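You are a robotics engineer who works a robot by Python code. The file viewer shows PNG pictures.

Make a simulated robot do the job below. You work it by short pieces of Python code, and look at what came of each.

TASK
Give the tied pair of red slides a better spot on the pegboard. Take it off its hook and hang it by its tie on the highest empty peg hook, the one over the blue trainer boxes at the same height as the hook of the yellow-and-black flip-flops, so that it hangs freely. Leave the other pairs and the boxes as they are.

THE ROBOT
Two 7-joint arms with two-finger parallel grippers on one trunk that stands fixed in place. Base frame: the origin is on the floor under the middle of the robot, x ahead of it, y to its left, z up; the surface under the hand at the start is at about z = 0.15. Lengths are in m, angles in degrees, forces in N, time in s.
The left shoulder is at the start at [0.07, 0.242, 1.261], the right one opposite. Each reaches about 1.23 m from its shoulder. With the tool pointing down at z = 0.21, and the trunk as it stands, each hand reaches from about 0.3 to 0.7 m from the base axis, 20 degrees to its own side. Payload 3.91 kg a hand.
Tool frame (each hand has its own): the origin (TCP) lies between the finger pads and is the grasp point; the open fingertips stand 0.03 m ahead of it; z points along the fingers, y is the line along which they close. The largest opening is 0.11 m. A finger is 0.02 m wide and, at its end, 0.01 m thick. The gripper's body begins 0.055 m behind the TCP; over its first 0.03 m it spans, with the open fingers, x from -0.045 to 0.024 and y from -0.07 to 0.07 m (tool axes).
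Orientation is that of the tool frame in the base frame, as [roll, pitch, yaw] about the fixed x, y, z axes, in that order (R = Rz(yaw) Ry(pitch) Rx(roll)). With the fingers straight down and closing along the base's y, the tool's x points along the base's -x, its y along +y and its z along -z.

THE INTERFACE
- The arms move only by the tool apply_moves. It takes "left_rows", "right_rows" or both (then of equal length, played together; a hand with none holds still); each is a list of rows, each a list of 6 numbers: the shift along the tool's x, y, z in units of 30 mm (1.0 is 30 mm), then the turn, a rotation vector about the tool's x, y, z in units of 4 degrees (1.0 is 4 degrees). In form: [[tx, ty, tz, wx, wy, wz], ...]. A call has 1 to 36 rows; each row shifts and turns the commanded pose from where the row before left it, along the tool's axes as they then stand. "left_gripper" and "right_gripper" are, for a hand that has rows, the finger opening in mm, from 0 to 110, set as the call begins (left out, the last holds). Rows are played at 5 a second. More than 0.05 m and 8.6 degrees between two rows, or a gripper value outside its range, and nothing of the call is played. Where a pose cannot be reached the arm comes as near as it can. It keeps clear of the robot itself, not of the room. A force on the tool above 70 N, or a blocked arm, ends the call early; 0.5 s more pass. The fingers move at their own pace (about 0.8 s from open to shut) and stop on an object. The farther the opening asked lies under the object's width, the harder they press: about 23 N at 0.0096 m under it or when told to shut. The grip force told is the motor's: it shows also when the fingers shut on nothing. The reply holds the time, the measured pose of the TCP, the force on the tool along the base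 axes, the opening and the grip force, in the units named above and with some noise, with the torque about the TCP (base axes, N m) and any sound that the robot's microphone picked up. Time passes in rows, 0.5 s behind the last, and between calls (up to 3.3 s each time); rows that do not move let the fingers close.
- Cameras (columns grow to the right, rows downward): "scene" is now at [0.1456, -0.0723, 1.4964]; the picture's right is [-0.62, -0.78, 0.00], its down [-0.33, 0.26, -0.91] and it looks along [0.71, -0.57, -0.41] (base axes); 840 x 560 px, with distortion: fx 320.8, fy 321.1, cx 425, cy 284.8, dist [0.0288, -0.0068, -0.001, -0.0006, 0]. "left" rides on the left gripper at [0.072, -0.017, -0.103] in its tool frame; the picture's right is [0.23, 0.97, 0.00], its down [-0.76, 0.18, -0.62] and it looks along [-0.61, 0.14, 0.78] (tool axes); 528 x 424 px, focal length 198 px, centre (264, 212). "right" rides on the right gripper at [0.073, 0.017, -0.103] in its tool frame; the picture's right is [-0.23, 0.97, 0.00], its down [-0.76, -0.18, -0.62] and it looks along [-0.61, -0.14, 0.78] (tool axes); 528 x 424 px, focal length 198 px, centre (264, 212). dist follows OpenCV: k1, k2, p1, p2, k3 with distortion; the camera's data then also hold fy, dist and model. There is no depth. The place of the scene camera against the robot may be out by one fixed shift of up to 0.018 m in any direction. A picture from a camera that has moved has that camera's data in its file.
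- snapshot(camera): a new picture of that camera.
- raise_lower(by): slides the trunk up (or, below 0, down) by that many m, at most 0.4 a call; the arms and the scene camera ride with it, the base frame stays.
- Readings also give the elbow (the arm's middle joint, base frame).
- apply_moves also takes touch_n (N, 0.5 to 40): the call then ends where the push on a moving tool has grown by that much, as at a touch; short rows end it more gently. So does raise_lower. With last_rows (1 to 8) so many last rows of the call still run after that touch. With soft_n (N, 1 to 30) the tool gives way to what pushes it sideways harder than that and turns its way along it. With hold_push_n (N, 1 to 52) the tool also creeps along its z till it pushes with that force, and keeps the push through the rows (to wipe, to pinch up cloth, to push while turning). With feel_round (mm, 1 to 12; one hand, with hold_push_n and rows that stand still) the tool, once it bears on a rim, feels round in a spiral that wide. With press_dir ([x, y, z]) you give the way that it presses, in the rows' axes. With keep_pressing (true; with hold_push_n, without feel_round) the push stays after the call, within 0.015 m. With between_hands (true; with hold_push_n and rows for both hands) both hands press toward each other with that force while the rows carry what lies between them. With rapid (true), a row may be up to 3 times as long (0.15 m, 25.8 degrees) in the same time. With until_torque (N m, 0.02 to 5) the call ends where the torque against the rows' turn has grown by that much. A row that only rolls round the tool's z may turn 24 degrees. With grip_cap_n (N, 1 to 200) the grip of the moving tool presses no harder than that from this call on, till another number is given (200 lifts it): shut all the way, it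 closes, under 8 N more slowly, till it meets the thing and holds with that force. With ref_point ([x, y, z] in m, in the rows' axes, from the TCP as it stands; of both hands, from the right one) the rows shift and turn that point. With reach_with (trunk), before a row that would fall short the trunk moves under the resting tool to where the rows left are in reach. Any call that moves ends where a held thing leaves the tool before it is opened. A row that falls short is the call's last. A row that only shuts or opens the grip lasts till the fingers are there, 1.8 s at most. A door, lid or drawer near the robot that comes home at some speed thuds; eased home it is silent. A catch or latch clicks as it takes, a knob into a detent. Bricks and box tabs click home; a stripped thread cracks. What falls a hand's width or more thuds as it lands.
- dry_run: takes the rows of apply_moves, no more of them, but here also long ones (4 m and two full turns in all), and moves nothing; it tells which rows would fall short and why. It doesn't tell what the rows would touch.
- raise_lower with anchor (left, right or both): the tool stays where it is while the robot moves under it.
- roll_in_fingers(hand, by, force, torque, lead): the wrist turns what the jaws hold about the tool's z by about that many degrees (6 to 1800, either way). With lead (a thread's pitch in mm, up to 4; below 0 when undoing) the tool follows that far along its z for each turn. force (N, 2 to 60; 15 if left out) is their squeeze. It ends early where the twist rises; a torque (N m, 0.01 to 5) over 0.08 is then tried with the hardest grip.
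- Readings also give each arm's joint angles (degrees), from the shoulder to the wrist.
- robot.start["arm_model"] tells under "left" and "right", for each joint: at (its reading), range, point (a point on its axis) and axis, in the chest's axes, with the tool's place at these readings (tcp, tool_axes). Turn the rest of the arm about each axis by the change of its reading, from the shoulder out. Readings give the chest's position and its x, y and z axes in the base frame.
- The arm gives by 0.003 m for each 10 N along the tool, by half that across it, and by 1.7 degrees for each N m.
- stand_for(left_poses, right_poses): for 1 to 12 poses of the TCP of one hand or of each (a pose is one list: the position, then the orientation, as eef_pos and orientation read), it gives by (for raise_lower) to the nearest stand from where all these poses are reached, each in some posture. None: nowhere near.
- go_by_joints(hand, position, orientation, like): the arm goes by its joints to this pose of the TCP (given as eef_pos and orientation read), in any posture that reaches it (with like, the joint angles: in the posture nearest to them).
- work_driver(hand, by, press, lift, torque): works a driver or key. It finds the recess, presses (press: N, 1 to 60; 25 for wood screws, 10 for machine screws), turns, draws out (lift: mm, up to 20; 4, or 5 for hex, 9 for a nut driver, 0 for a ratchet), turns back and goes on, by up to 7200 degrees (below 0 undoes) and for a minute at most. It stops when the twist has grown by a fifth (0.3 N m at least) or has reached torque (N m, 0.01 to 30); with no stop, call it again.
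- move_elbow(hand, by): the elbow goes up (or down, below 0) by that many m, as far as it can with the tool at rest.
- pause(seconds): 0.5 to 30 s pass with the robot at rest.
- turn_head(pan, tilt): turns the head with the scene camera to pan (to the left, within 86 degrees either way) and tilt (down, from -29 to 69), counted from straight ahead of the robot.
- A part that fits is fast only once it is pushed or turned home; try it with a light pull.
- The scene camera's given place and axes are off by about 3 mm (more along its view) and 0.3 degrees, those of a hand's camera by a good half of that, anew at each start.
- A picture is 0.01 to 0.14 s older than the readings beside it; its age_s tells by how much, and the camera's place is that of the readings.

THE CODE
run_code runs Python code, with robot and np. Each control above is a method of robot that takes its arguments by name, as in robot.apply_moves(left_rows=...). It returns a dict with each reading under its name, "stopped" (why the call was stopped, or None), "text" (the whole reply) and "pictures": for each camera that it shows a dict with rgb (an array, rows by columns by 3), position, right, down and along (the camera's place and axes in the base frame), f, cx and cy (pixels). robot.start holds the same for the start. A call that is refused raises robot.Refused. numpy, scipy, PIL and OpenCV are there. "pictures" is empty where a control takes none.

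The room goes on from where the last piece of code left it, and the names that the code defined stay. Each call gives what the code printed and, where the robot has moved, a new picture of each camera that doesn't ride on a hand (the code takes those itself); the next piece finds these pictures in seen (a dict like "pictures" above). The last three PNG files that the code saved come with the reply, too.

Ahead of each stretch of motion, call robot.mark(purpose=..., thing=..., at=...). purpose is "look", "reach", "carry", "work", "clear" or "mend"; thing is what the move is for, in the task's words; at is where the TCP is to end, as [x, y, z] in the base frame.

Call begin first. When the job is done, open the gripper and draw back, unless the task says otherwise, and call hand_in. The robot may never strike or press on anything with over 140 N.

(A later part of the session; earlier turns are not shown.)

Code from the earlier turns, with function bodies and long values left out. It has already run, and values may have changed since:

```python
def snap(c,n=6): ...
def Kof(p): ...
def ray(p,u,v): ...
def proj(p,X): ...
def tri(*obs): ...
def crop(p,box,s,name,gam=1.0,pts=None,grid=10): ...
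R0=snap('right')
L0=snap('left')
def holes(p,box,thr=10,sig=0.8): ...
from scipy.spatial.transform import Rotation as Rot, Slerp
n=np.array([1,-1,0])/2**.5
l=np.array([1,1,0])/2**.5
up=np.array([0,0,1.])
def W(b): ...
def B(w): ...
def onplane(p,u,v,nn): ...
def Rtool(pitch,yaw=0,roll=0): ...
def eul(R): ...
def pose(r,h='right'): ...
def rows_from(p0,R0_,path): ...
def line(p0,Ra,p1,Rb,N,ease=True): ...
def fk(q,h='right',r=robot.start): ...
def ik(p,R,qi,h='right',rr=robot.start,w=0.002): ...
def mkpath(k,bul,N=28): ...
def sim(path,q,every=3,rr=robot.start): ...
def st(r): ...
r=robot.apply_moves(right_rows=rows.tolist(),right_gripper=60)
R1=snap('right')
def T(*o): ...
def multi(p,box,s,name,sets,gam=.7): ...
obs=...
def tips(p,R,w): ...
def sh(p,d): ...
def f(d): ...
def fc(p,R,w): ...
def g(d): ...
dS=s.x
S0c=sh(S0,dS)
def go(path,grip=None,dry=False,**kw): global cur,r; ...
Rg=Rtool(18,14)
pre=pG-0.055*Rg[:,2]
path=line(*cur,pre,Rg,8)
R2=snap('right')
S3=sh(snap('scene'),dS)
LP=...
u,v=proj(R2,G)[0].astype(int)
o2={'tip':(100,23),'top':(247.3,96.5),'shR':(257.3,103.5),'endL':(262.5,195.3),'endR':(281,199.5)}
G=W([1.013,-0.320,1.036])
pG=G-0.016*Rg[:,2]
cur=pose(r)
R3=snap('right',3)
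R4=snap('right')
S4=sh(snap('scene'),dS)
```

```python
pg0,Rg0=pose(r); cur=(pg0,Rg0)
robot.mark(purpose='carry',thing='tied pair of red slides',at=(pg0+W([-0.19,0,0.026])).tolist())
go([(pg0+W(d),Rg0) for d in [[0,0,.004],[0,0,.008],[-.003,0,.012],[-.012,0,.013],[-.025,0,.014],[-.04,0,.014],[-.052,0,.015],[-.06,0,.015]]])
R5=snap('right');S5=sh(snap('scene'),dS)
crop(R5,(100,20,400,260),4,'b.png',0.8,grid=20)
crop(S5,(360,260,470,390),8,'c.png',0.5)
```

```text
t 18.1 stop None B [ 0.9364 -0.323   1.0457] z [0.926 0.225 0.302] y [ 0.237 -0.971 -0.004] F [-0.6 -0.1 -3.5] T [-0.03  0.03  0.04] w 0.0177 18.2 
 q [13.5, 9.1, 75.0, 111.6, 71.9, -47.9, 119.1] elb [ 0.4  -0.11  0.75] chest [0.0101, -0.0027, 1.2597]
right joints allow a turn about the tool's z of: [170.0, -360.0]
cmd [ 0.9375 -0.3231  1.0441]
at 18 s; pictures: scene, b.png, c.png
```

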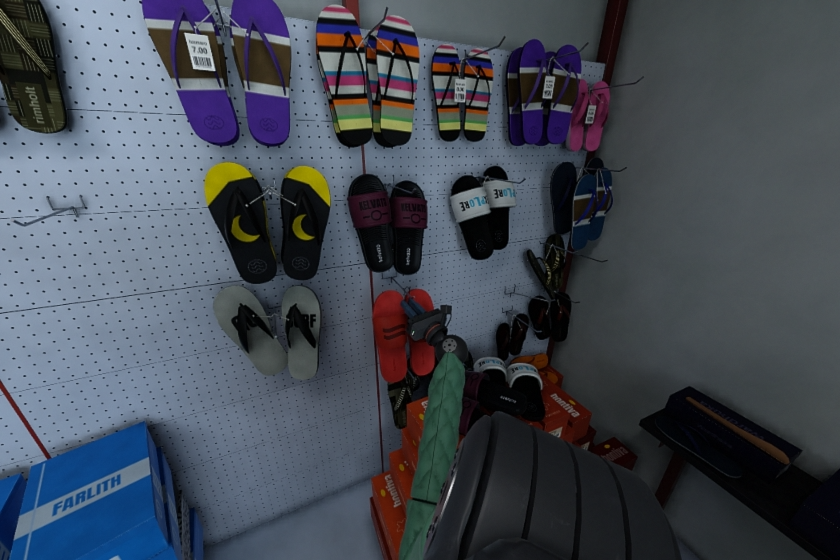

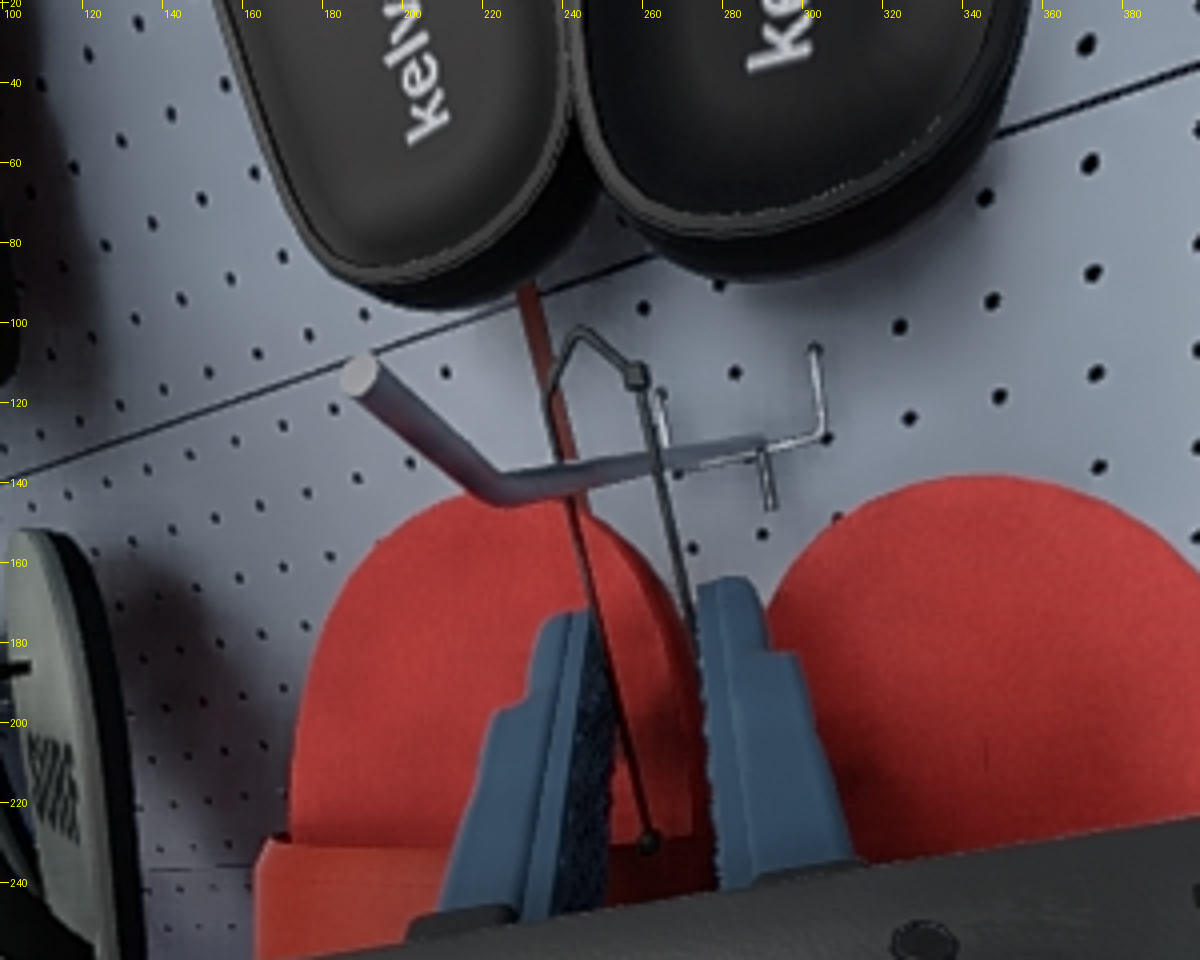

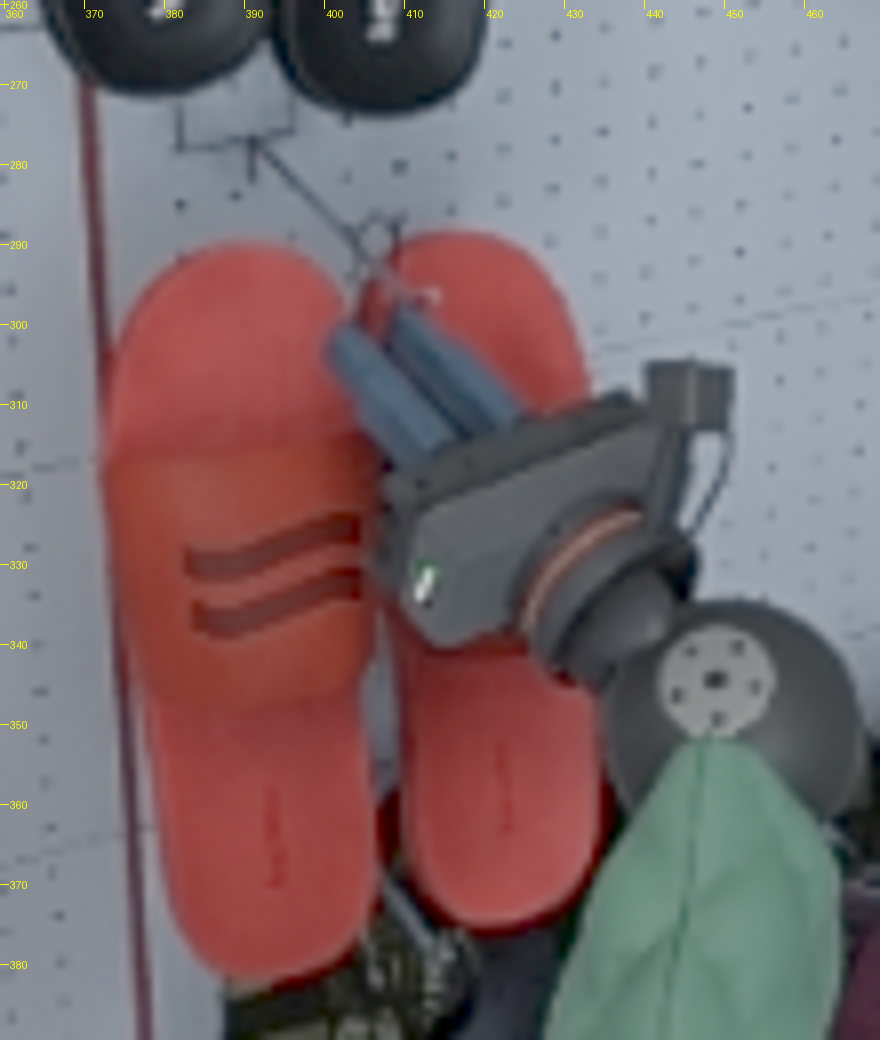

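```python
print('yellow tip',*T((S0c,487,187),(R0,217.5,249.5)),'grey tip',*T((S0c,461.5,320.5),(R0,243,182)))
print('yellow heel logo',*T((S0c,497.5,258.5),(R0,202.5,213.5)))
print('tip now',*T((R2,100,23),(R5,189,113),(R1,228.8,41.5)))
PB=np.array([W(b) for b in [[1.07,-0.215,1.03],[1.07,-0.28,1.075],[1.08,-0.38,1.06],[1.08,-0.435,1.0],[1.04,-0.225,0.8],[1.05,-0.42,0.79],[1.06,-0.44,0.93],[1.05,-0.21,0.95]]])
PT=(PB-pg0)@Rg0
APX=(W([1.011,-0.319,1.0885])-pg0)@Rg0; print('apex in tool',APX)
from scipy.interpolate import PchipInterpolator as PC
def Ryaw(a): return Rot.from_rotvec(up*np.radians(a)).as_matrix()@Rg0
def curve(wp,ts):
    fI=PC(ts,np.array(wp,float)); return [(W(x[:3]),Ryaw(x[3])) for x in fI(np.arange(1,ts[-1]+1))]
cur=pose(r); b0=B(cur[0])
out=curve([[*b0,0],[0.91,-0.323,1.047,0],[0.885,-0.323,1.053,0],[0.86,-0.323,1.053,0],[0.80,-0.323,1.050,0]],[0,3,6,8,11])
for name,wp in {
 'a':[[0.785,-0.2,1.10,6],[0.78,0.0,1.18,12],[0.79,0.2,1.27,12],[0.83,0.375,1.32,6]],
 'b':[[0.785,-0.2,1.10,6],[0.78,0.0,1.18,12],[0.79,0.2,1.27,14],[0.83,0.375,1.32,14]],
 'c':[[0.79,-0.2,1.12,6],[0.79,0.0,1.22,10],[0.82,0.2,1.29,12],[0.85,0.375,1.32,10]],
 'd':[[0.785,-0.2,1.10,0],[0.79,0.0,1.18,0],[0.80,0.2,1.27,0],[0.83,0.375,1.32,0]],
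 }.items():
    c=curve([[0.80,-0.323,1.05,0]]+wp,[0,5,11,17,23])
    print(name,go(out+c+[(c[-1][0]+0.16*n,c[-1][1])],dry=True))
```

```text
yellow tip [0.8728 0.007  1.4066] [0.0059, 0.0059] grey tip [0.9102 0.047  1.0552] [0.0025, 0.0025]
yellow heel logo [ 0.9734 -0.0373  1.2146] [0.0004, 0.0004]
tip now [ 0.8982 -0.3177  1.0981] [0.0009, 0.0005, 0.0013]
apex in tool [ 0.0523 -0.0008  0.0316]
a right hand would fall short: row 34 (row 34: the arm would meet the robot's body; short by 0.027 m and 1.0 degrees; another posture of the arm reaches the last pose; with reach_with the robot looks for a place from which the rows are in reach)
b every row is in reach
c every row is in reach
d right hand would fall short: row 30, 31, 32, 33, 34, 35 (row 30: the arm would meet the robot's body; short by 0.019 m and 0.0 degrees; another posture of the arm reaches the last pose; with reach_with the robot looks for a place from which the rows are in reach)
at 18 s; pictures: scene
```

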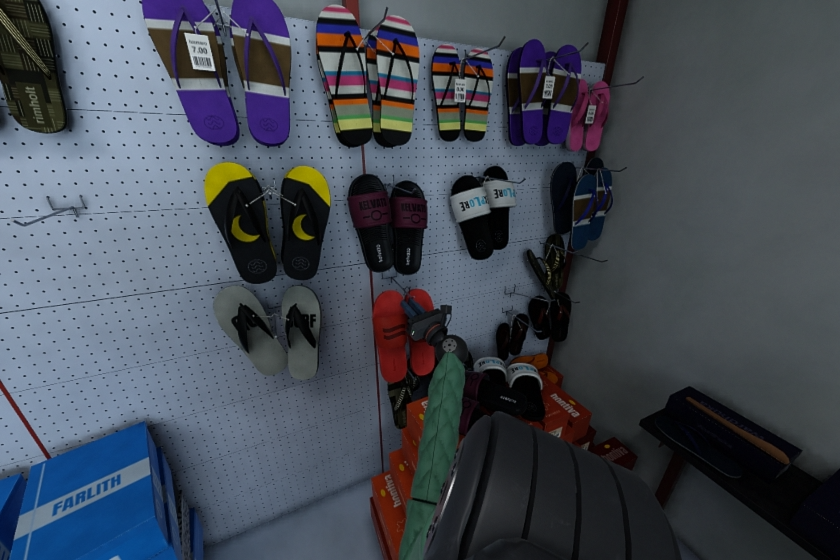

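```python
robot.mark(purpose='carry',thing='tied pair of red slides',at=out[-1][0].tolist())
go(out)
R6=snap('right')
crop(R6,(100,20,400,260),4,'b.png',0.8,grid=20)
for wp in [[[0.775,-0.2,1.10,5],[0.77,0.0,1.19,11],[0.79,0.2,1.275,13],[0.84,0.372,1.318,11]],[[0.78,-0.2,1.11,5],[0.775,0.0,1.21,11],[0.80,0.2,1.285,13],[0.845,0.372,1.318,11]]]:
    c=curve([[*B(cur[0]),0]]+wp,[0,7,14,21,28])
    print(go(c+[(c[-1][0]+0.16*n,c[-1][1])],dry=True))
    for a,A in c[6::3]:
        X=B(a+PT@A.T); print('  ',X.min(0).round(3),X.max(0).round(3))
```

```text
t 20.8 stop None B [ 0.8017 -0.3246  1.0493] z [0.92  0.236 0.314] y [ 0.249 -0.969  0.001] F [-0.3  0.1 -2.2] T [-0.08  0.04 -0.02] w 0.0177 18.4 
 q [6.8, 0.3, 81.0, 125.5, 77.0, -51.5, 122.4] elb [ 0.3  -0.1   0.72] chest [0.0082, -0.0019, 1.2611]
right joints allow a turn about the tool's z of: [80.0, -360.0]
cmd [ 0.8   -0.323  1.05 ]
every row is in reach
   [ 0.809 -0.311  0.861] [ 0.867 -0.083  1.146]
   [ 0.801 -0.228  0.896] [ 0.869 -0.002  1.181]
   [ 0.794 -0.133  0.938] [0.872 0.091 1.223]
   [ 0.794 -0.044  0.977] [0.876 0.179 1.262]
   [0.802 0.045 1.016] [0.887 0.267 1.301]
   [0.814 0.126 1.044] [0.9   0.348 1.329]
   [0.835 0.201 1.065] [0.919 0.423 1.35 ]
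   [0.863 0.269 1.079] [0.942 0.493 1.364]
every row is in reach
   [ 0.814 -0.311  0.871] [ 0.872 -0.083  1.156]
   [ 0.806 -0.228  0.912] [ 0.874 -0.002  1.197]
   [ 0.799 -0.133  0.958] [0.877 0.091 1.243]
   [ 0.8   -0.044  0.996] [0.882 0.179 1.281]
   [0.81  0.045 1.029] [0.896 0.267 1.314]
   [0.824 0.126 1.052] [0.91  0.348 1.337]
   [0.843 0.201 1.069] [0.927 0.423 1.354]
   [0.868 0.269 1.079] [0.947 0.493 1.364]
at 21 s; pictures: scene, b.png
```

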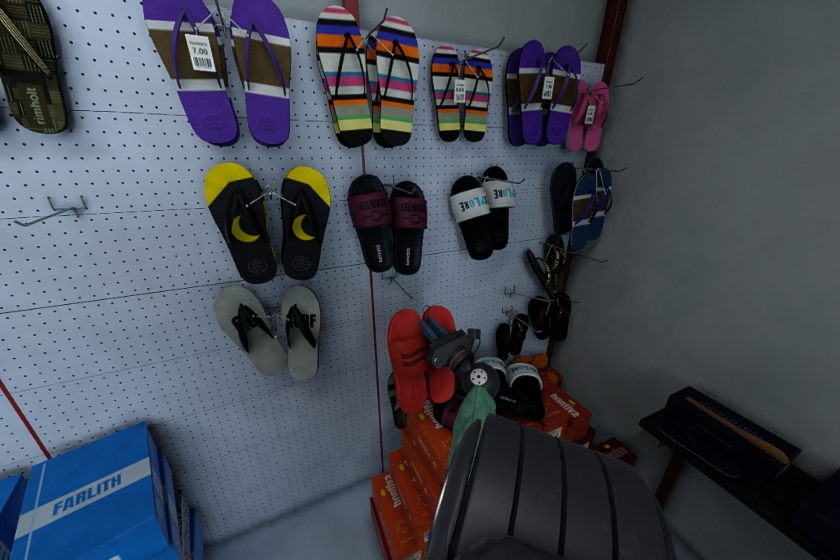

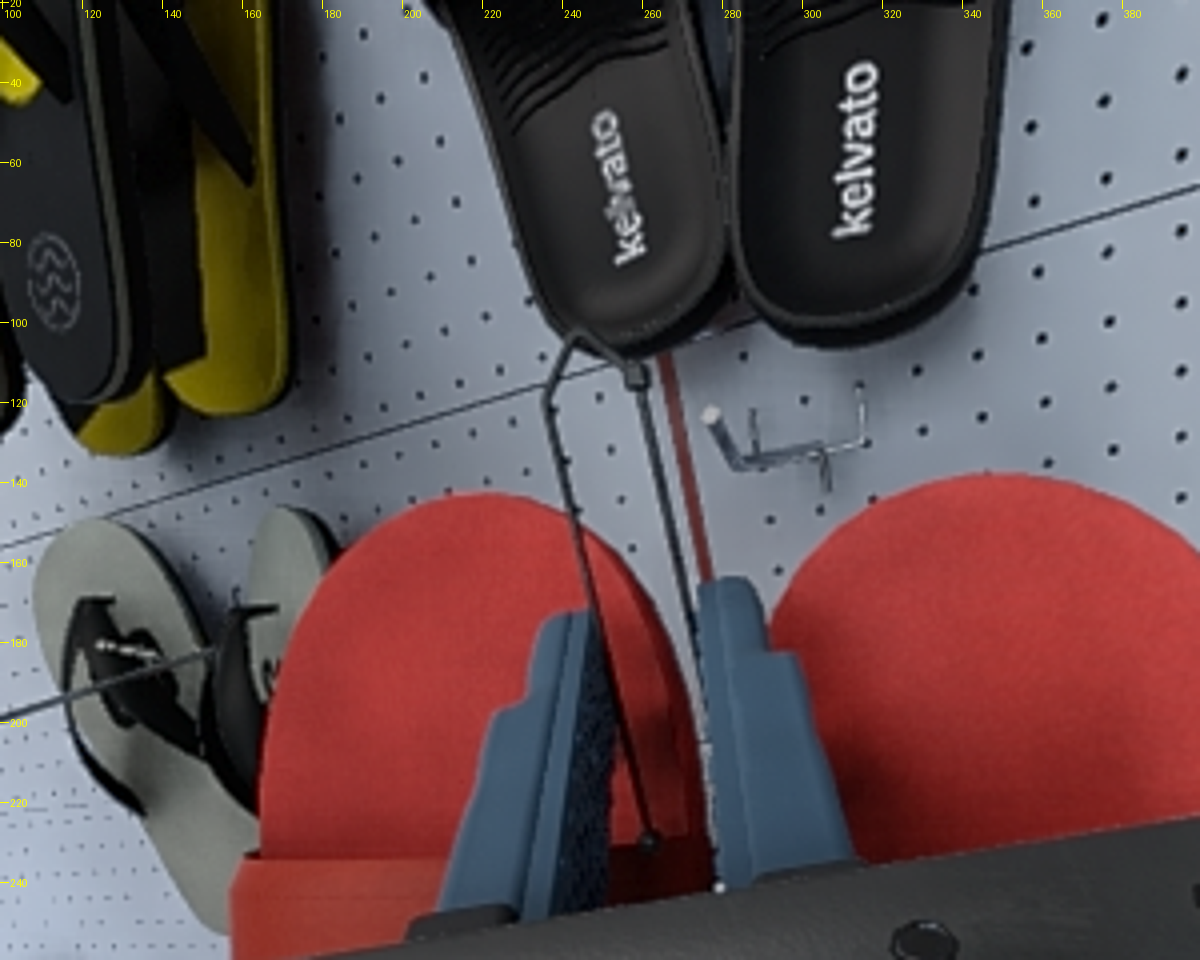

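```python
print('tgt bend',onplane(S0c,331.7,202.3,0.93))
ok=None
for e in [[0.825,0.372,1.295,12],[0.83,0.372,1.295,13],[0.835,0.372,1.295,15]]:
    c=curve([[*B(cur[0]),0],[0.797,-0.313,1.053,0.4],[0.772,-0.2,1.10,5],[0.765,0.0,1.19,11],[0.785,0.2,1.265,13],[e[0]-.003,e[1]-.01,e[2]-.001,e[3]],e],[0,2,8,16,24,32,34])
    t=go(c+[(c[-1][0]+0.16*n,c[-1][1])],dry=True); print(e,t)
    if t.startswith('every'): ok=c;break
if ok:
    robot.mark(purpose='carry',thing='tied pair of red slides',at=ok[-1][0].tolist())
    go(ok)
    robot.mark(purpose='look',thing='highest empty peg hook',at=ok[-1][0].tolist())
    r=robot.turn_head(pan=-28,tilt=20); st(r)
    R7=snap('right');S7=sh(snap('scene'),dS)
    crop(R7,(100,20,400,260),4,'b.png',0.8,grid=20)
    u,v=proj(S7,W([0.91,0.38,1.36]))[0].astype(int)
    crop(S7,(u-55,v-35,u+55,v+55),9,'c.png',0.6)
```

```text
tgt bend [0.93   0.3833 1.3586]
[0.825, 0.372, 1.295, 12] every row is in reach
t 28.3 stop None B [0.819  0.3748 1.2929] z [0.846 0.433 0.312] y [ 0.453 -0.892  0.009] F [-0.1  0.1 -1.9] T [-0.02  0.02 -0.01] w 0.0177 18.5 
 q [33.3, -13.2, 11.0, 119.5, -14.1, -39.4, 169.3] elb [0.37 0.19 0.84] chest [0.0142, 0.0003, 1.2607]
right joints allow a turn about the tool's z of: [0.0, -360.0]
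cmd [0.825 0.372 1.295]
t 29.8 stop None B [0.8193 0.3746 1.2927] z [0.852 0.421 0.311] y [ 0.443 -0.897  0.002] F [-0.6  0.5 -3.2] T [-0.04 -0.01 -0.01] w 0.0177 18.5 
 q [33.4, -13.7, 11.2, 119.4, -14.9, -38.9, 169.5] elb [0.36 0.19 0.84] chest [0.0143, 0.0003, 1.2607]
at 30 s; pictures: scene, b.png, c.png
```

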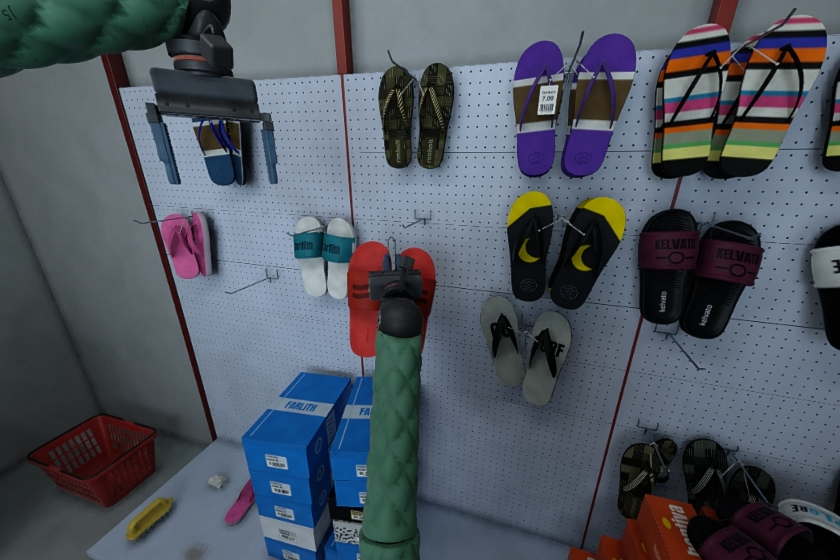

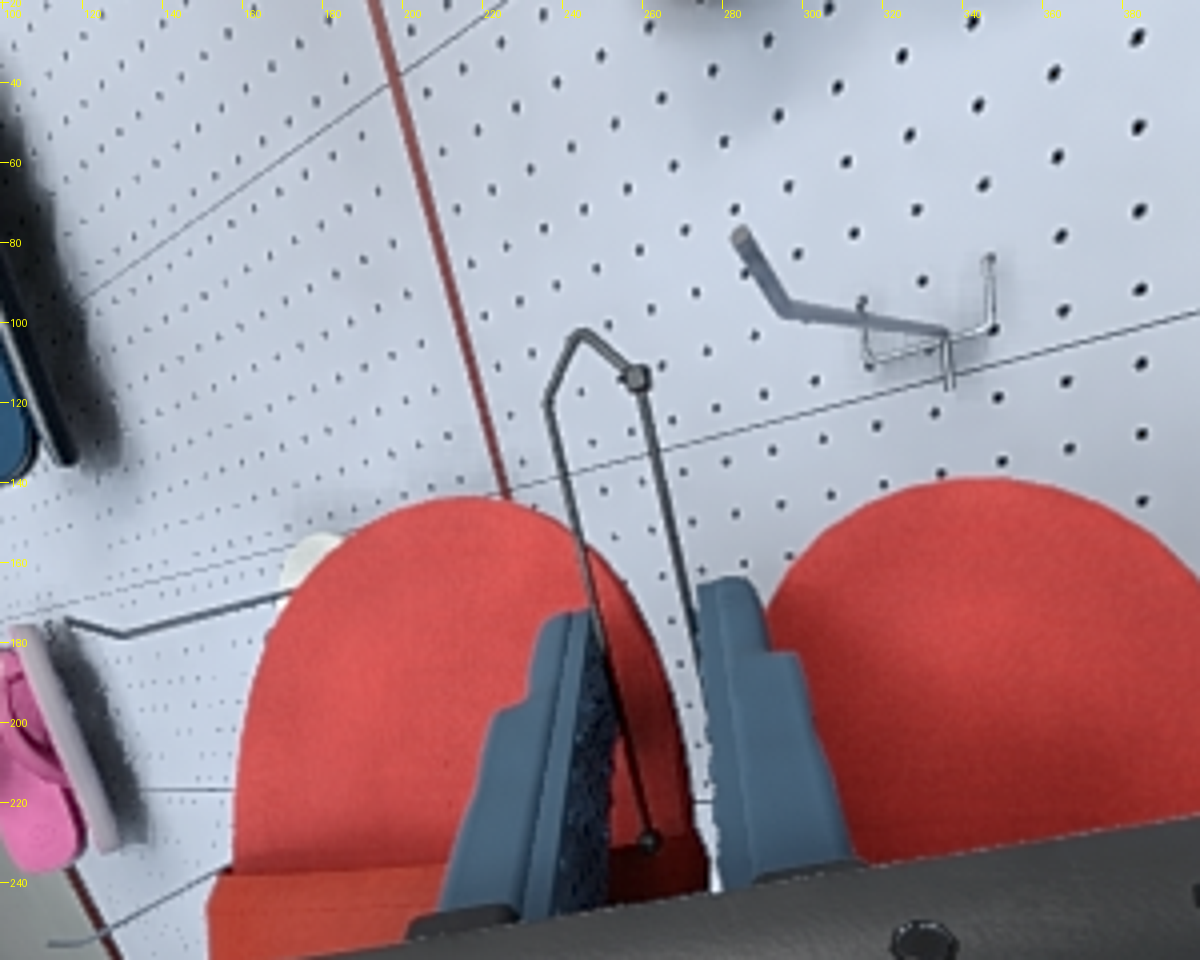

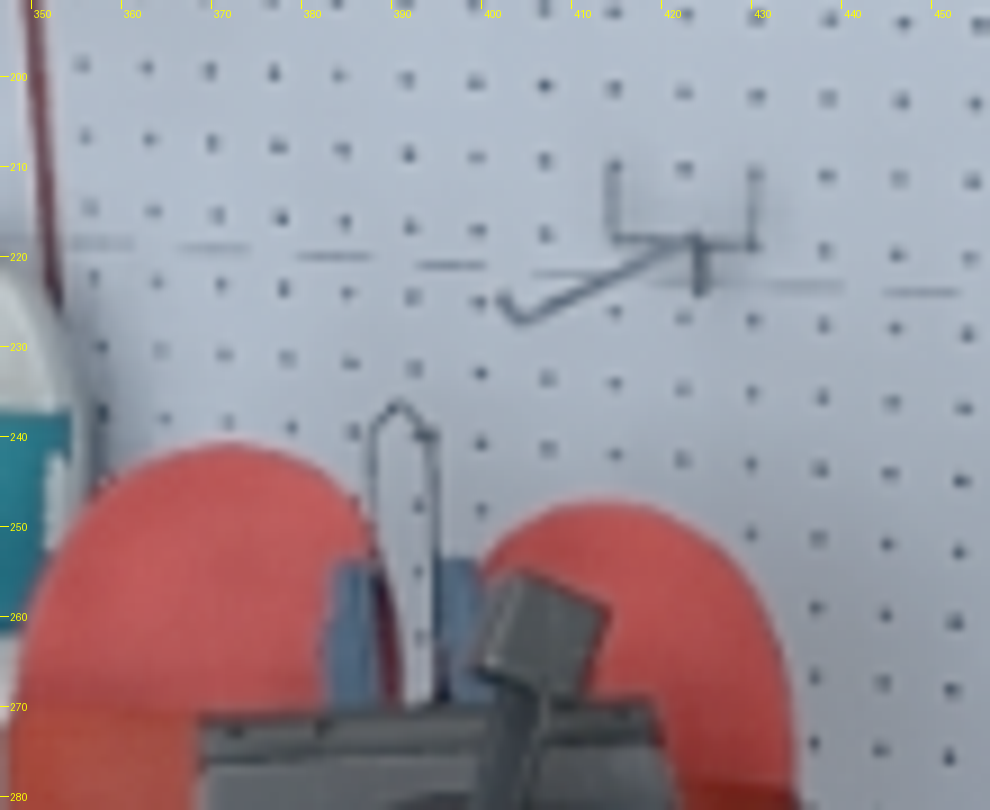

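```python
print('tip',*T((S7,402.3,224.7),(L0,4.2,194.8),(R7,284.3,78.3),(R7,284.3,78.3)),*T((L0,4.2,194.8),(R7,284.3,78.3)),*T((S7,402.3,224.7),(R7,284.3,78.3)))
print('bend',*T((S7,404.5,227.2),(R7,295.5,96.5)))
print('base',*T((S7,423.8,218.2),(R7,335.8,102.3)),onplane(R7,335.8,102.3,1.092))
p7,R7t=pose(r); print('apex',B(p7+R7t@APX),*T((S7,390.8,236.2),(R7,244.7,101.7)),proj(R7,p7+R7t@APX),proj(S7,p7+R7t@APX))
def onl(p,u,v,ll):
    o,d=ray(p,u,v); return B(o+d*(ll-o@l)/(d@l))
for ll in [0.378,0.381,0.384]: print(onl(R7,284.3,78.3,ll),onl(R7,295.5,96.5,ll),onl(R7,335.8,102.3,ll))
q=np.array(r['right_joint angles']); off=fk(q,'right',r)[0]-p7; print(off)
for yw,ro in [(12,0),(14,0),(12,-3),(8,-3)]:
    Q=Ryaw(yw)@Rot.from_rotvec([0,0,np.radians(ro)]).as_matrix()
    pth=line(p7,R7t,W([0.875,0.375,1.322]),Q,6)+line(W([0.875,0.375,1.322]),Q,W([0.99,0.375,1.315]),Q,10)
    print(yw,ro,robot.dry_run(right_rows=rows_from(p7,R7t,pth))['text'])
    sim([(a+off,A) for a,A in pth],q,5,r)
```

```text
tip [0.9022 0.381  1.3727] [0.0046, 0.0025, 0.0017, 0.0017] [0.9024 0.3826 1.3739] [0.0011, 0.0011] [0.8898 0.3747 1.3713] [0.0015, 0.0015]
bend [0.9165 0.3785 1.3605] [0.0009, 0.0009]
base [1.078  0.3767 1.3596] [0.0006, 0.0006] [1.092  0.3801 1.361 ]
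apex [0.8313 0.3814 1.3522] [0.8332 0.3807 1.3539] [0.0001, 0.0001] [[242.7721 104.9547]] [[390.1624 237.1058]]
[0.8937 0.378  1.3723] [0.9128 0.378  1.3599] [1.0818 0.378  1.3602]
[0.9009 0.381  1.3741] [0.9207 0.381  1.3612] [1.0967 0.381  1.3614]
[0.9081 0.384  1.3758] [0.9287 0.384  1.3624] [1.1116 0.384  1.3627]
[-0.0089  0.0039  0.008 ]
12 0 every row is in reach
   [0.82 0.37 1.3 ] [ 34. -13.  12. 119. -15. -40. 170.] [0.37 0.2  0.84] 0.0
   [0.87 0.37 1.33] [ 39. -10.  14. 114. -13. -40. 170.] [0.42 0.2  0.87] 0.0
   [0.92 0.37 1.33] [ 42.  -6.  15. 108. -10. -37. 170.] [0.46 0.19 0.88] 0.0
   [0.98 0.37 1.32] [ 44.  -2.  17. 101.  -7. -34. 171.] [0.5  0.18 0.9 ] 0.0
14 0 every row is in reach
   [0.82 0.37 1.3 ] [ 34. -13.  12. 119. -14. -40. 170.] [0.37 0.2  0.84] 0.0
   [0.87 0.37 1.33] [ 39.  -9.  13. 114. -10. -41. 170.] [0.43 0.19 0.87] 0.0
   [0.92 0.37 1.33] [ 41.  -5.  15. 108.  -6. -38. 170.] [0.47 0.18 0.88] 0.0
   [0.98 0.37 1.32] [ 44.  -1.  16. 101.  -3. -35. 170.] [0.51 0.16 0.9 ] 0.0
12 -3 every row is in reach
   [0.82 0.37 1.3 ] [ 34. -13.  12. 119. -15. -40. 169.] [0.37 0.2  0.84] 0.0
   [0.87 0.37 1.33] [ 39.  -9.  13. 114. -13. -41. 169.] [0.43 0.2  0.87] 0.0
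   [0.92 0.37 1.33] [ 41.  -5.  15. 108. -10. -38. 169.] [0.47 0.18 0.88] 0.0
   [0.98 0.37 1.32] [ 44.  -1.  16. 101.  -7. -34. 169.] [0.5  0.17 0.9 ] 0.0
8 -3 every row is in reach
   [0.82 0.37 1.3 ] [ 34. -14.  12. 119. -16. -40. 169.] [0.37 0.2  0.85] 0.0
   [0.87 0.37 1.33] [ 40. -12.  14. 113. -19. -39. 169.] [0.41 0.22 0.87] 0.0
   [0.92 0.37 1.33] [ 42.  -8.  16. 107. -17. -36. 170.] [0.45 0.2  0.89] 0.0
   [0.98 0.37 1.32] [ 45.  -4.  17. 100. -14. -33. 170.] [0.49 0.19 0.9 ] 0.0
at 30 s; pictures: scene
```

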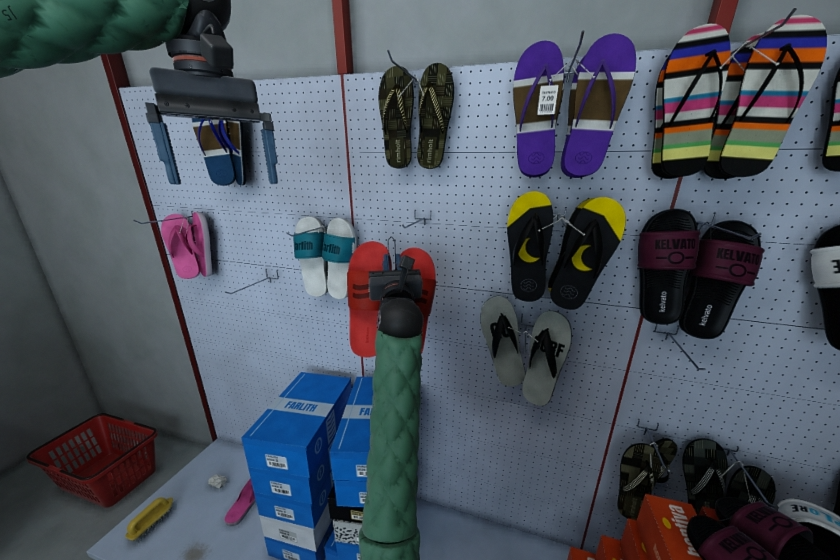

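```python
def intool(p,u,v,pp,RR,X0):
    o,d=ray(p,u,v); m=RR[:,2].copy(); m[2]=0; m/=np.linalg.norm(m)
    X=o+d*((X0-o)@m)/(d@m); return (X-pp)@RR
X0=p7+R7t@APX
APX2=intool(R7,244.7,101.7,p7,R7t,X0); AIM=intool(R7,251,130.5,p7,R7t,X0); print(APX2,AIM,B(R7t@(AIM-APX2)))
TIP=W([0.900,0.3805,1.374]); Q=Ryaw(10)
pA=TIP-0.014*n-Q@AIM
cur=pose(r); path=line(*cur,pA,Q,7); print(go(path,dry=True))
robot.mark(purpose='carry',thing='tied pair of red slides',at=(pA+0.12*n).tolist())
go(path)
R8=snap('right');S8=sh(snap('scene'),dS); p8,R8t=pose(r); print('aim',B(p8+R8t@AIM))
multi(R8,(200,70,340,200),7,'b.png',[[TIP],[p8+R8t@AIM+n*s for s in (0,.014,.03)]],0.8)
u,v=proj(S8,W([0.91,0.38,1.36]))[0].astype(int)
crop(S8,(u-35,v-25,u+35,v+35),14,'c.png',0.6)
```

```text
[0.0536 0.0008 0.032 ] [0.0378 0.0007 0.0268] [-0.      0.0001 -0.0167]
every row is in reach
t 32.1 stop None B [0.8719 0.3738 1.33  ] z [0.865 0.395 0.309] y [ 0.414 -0.91   0.002] F [-0.5 -0.1 -3.3] T [-0.01  0.04  0.01] w 0.0177 18.3 
 q [40.6, -13.4, 15.7, 114.0, -13.3, -39.5, 165.8] elb [0.4  0.22 0.88] chest [0.0122, 0.001, 1.2592]
right joints allow a turn about the tool's z of: [0.0, -360.0]
cmd [0.8729 0.3755 1.3298]
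aim [0.8848 0.379  1.3742]
at 32 s; pictures: scene, b.png, c.png
```

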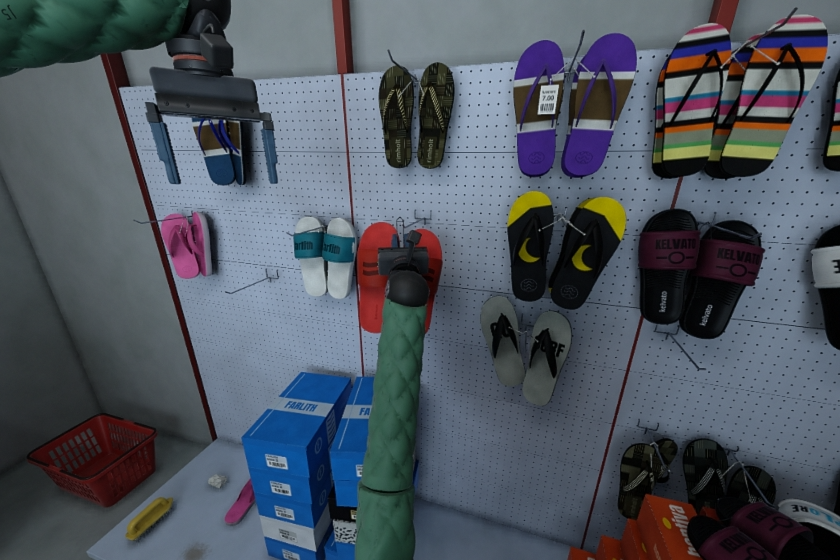

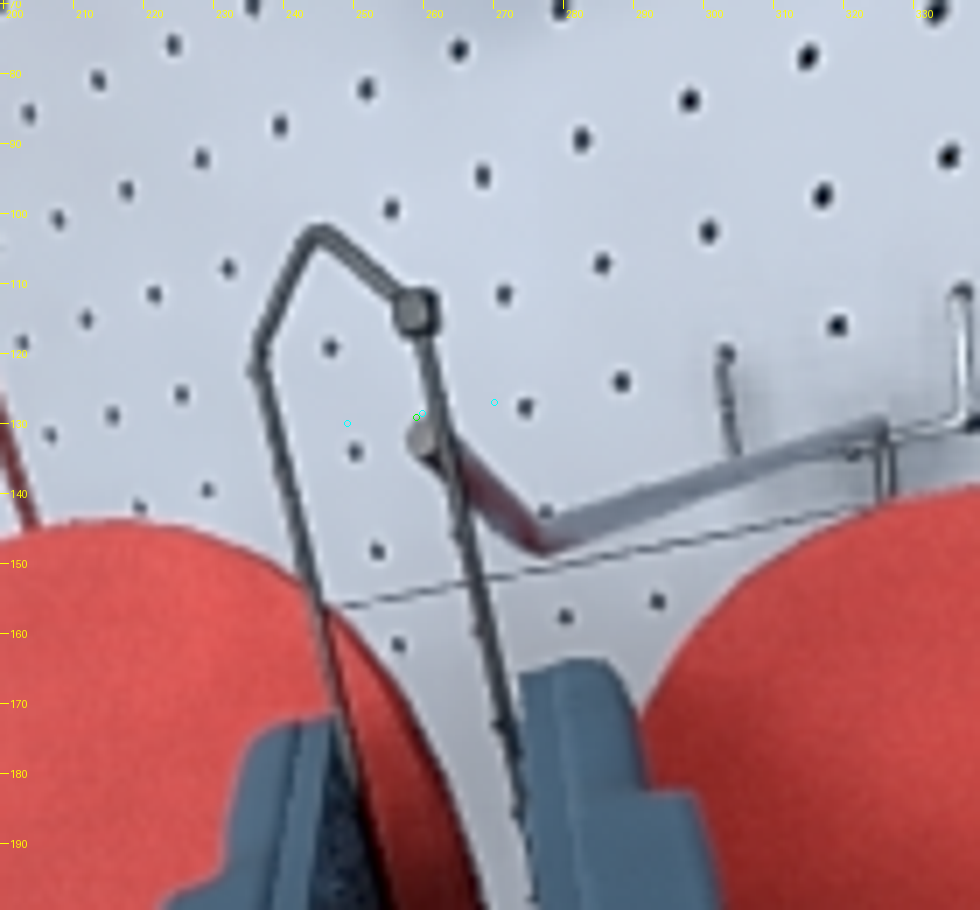

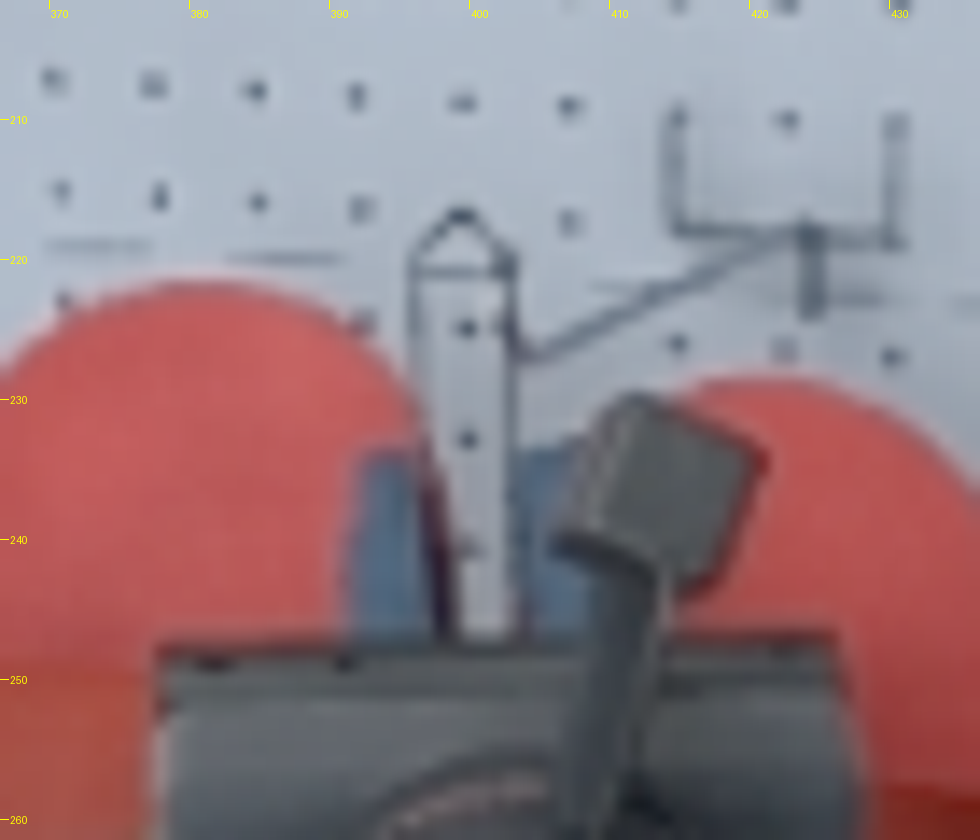

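```python
rr=robot.snapshot(camera='right'); 
if 'right_eef_pos' in rr: print(B(pose(rr)[0]))
cur=(pA,Q)
robot.mark(purpose='carry',thing='tied pair of red slides',at=(pA+W([0.125,0,-0.027])).tolist())
go([(pA+W(d),Q) for d in [[.005,0,-.001],[.010,0,-.002],[.015,0,-.002],[.02,0,-.003],[.025,0,-.005],[.03,0,-.007],[.035,0,-.009],[.04,0,-.010]]],touch_n=2.5)
R9=snap('right');S9=sh(snap('scene'),dS)
crop(R9,(180,70,340,200),6,'b.png',0.8)
crop(S9,(u-35,v-25,u+35,v+35),14,'c.png',0.6)
```

```text
t 34.1 stop None B [0.9119 0.3728 1.3182] z [0.865 0.395 0.309] y [ 0.414 -0.91   0.002] F [ 0.1  0.1 -2.7] T [-0.02  0.05  0.01] w 0.0177 18.4 
 q [42.2, -12.7, 19.1, 109.7, -9.3, -36.4, 162.3] elb [0.42 0.22 0.89] chest [0.0125, 0.0007, 1.2591]
right joints allow a turn about the tool's z of: [10.0, -360.0]
cmd [0.9129 0.3755 1.3198]
at 34 s; pictures: scene, b.png, c.png
```

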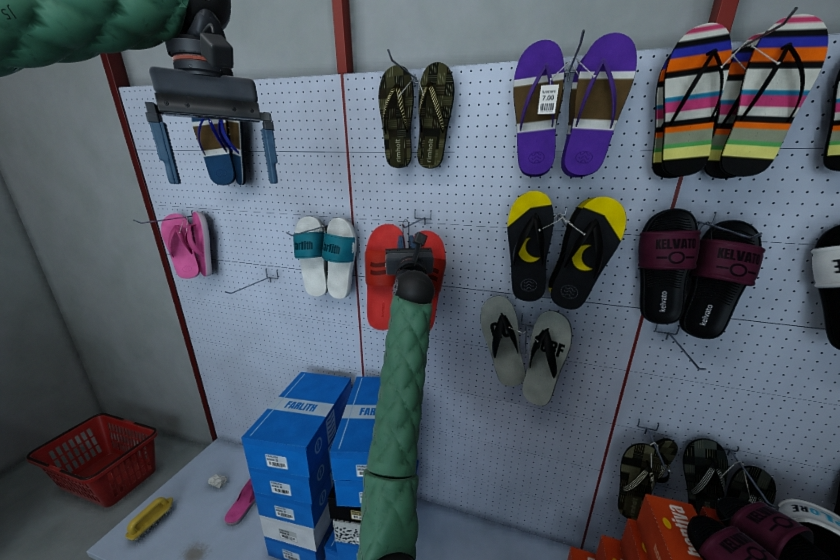

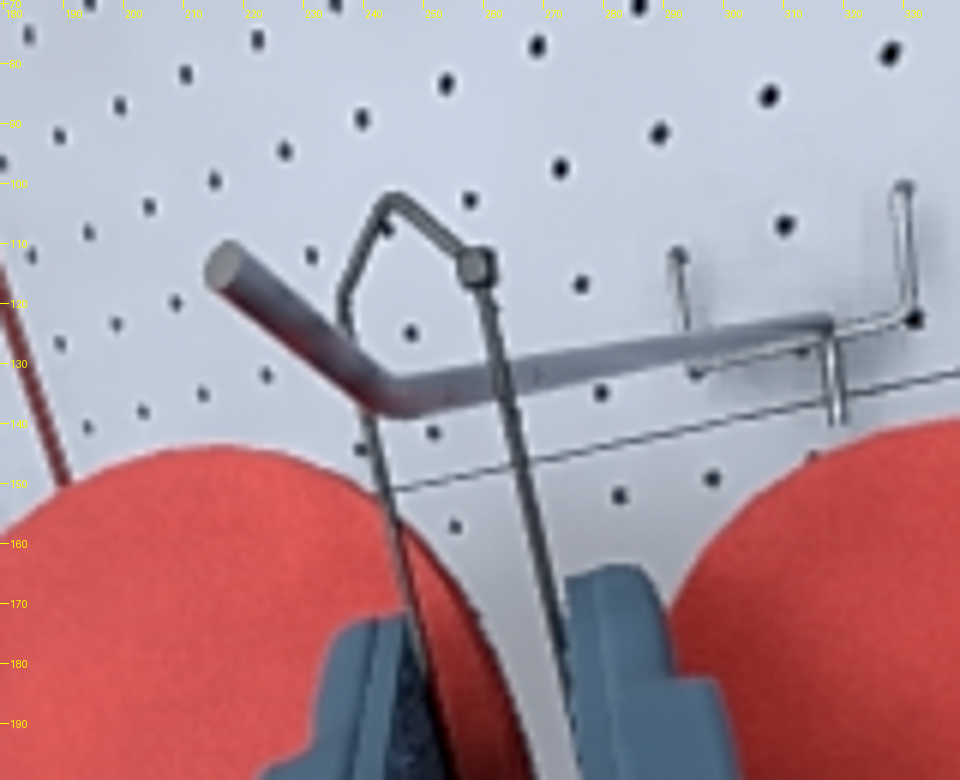

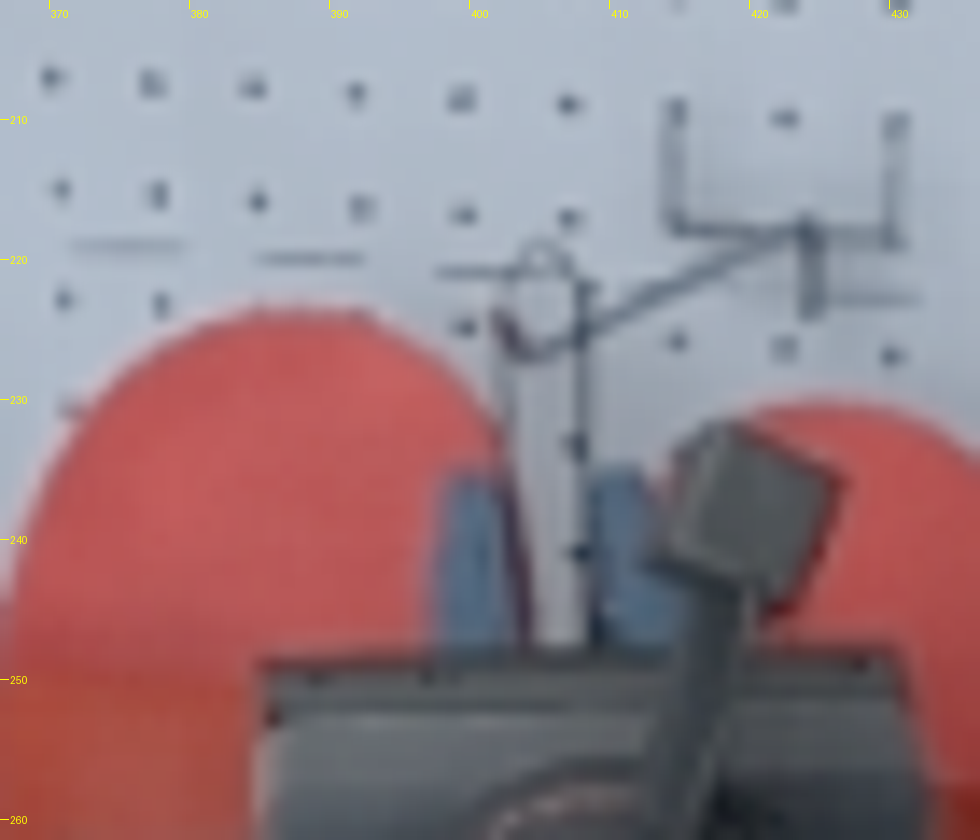

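```python
p9,R9t=pose(r); a9=p9+R9t@AIM; print(B(a9)); cur=(p9,R9t)
N=10; path=[]
for i in range(1,N+1):
    t=i/N; t=0.4*t+0.6*(3*t*t-2*t**3)
    Qi=Rot.from_rotvec(up*np.radians(-5*t)).as_matrix()@R9t
    path.append((a9+W([0.068*t,0.001*t,-0.004*t])-Qi@AIM,Qi))
path+=[(path[-1][0]-up*d,Qi) for d in (.003,.006,.008,.009,.009,.009)]
t=go(path,dry=True); print(t)
if t.startswith('every'):
    robot.mark(purpose='carry',thing='tied pair of red slides',at=path[-1][0].tolist())
    go(path)
    R10=snap('right');S10=sh(snap('scene'),dS)
    crop(R10,(180,70,340,200),6,'b.png',0.8)
    crop(R10,(0,0,528,424),2,'a.png',0.8,grid=50)
    crop(S10,(u-35,v-25,u+45,v+35),12,'c.png',0.6)
```

```text
[0.9247 0.3779 1.3624]
every row is in reach
t 37.4 stop None B [0.9802 0.375  1.3068] z [0.899 0.318 0.302] y [ 0.334 -0.943  0.   ] F [-0.6 -0.4 -3.6] T [ 0.    0.   -0.02] w 0.0177 18.0 
 q [47.2, -14.1, 25.7, 101.1, -11.7, -29.4, 158.7] elb [0.43 0.25 0.93] chest [0.0141, 0.0006, 1.2607]
right joints allow a turn about the tool's z of: [10.0, -360.0]
cmd [0.9795 0.3749 1.3052]
at 37 s; pictures: scene, b.png, a.png, c.png
```

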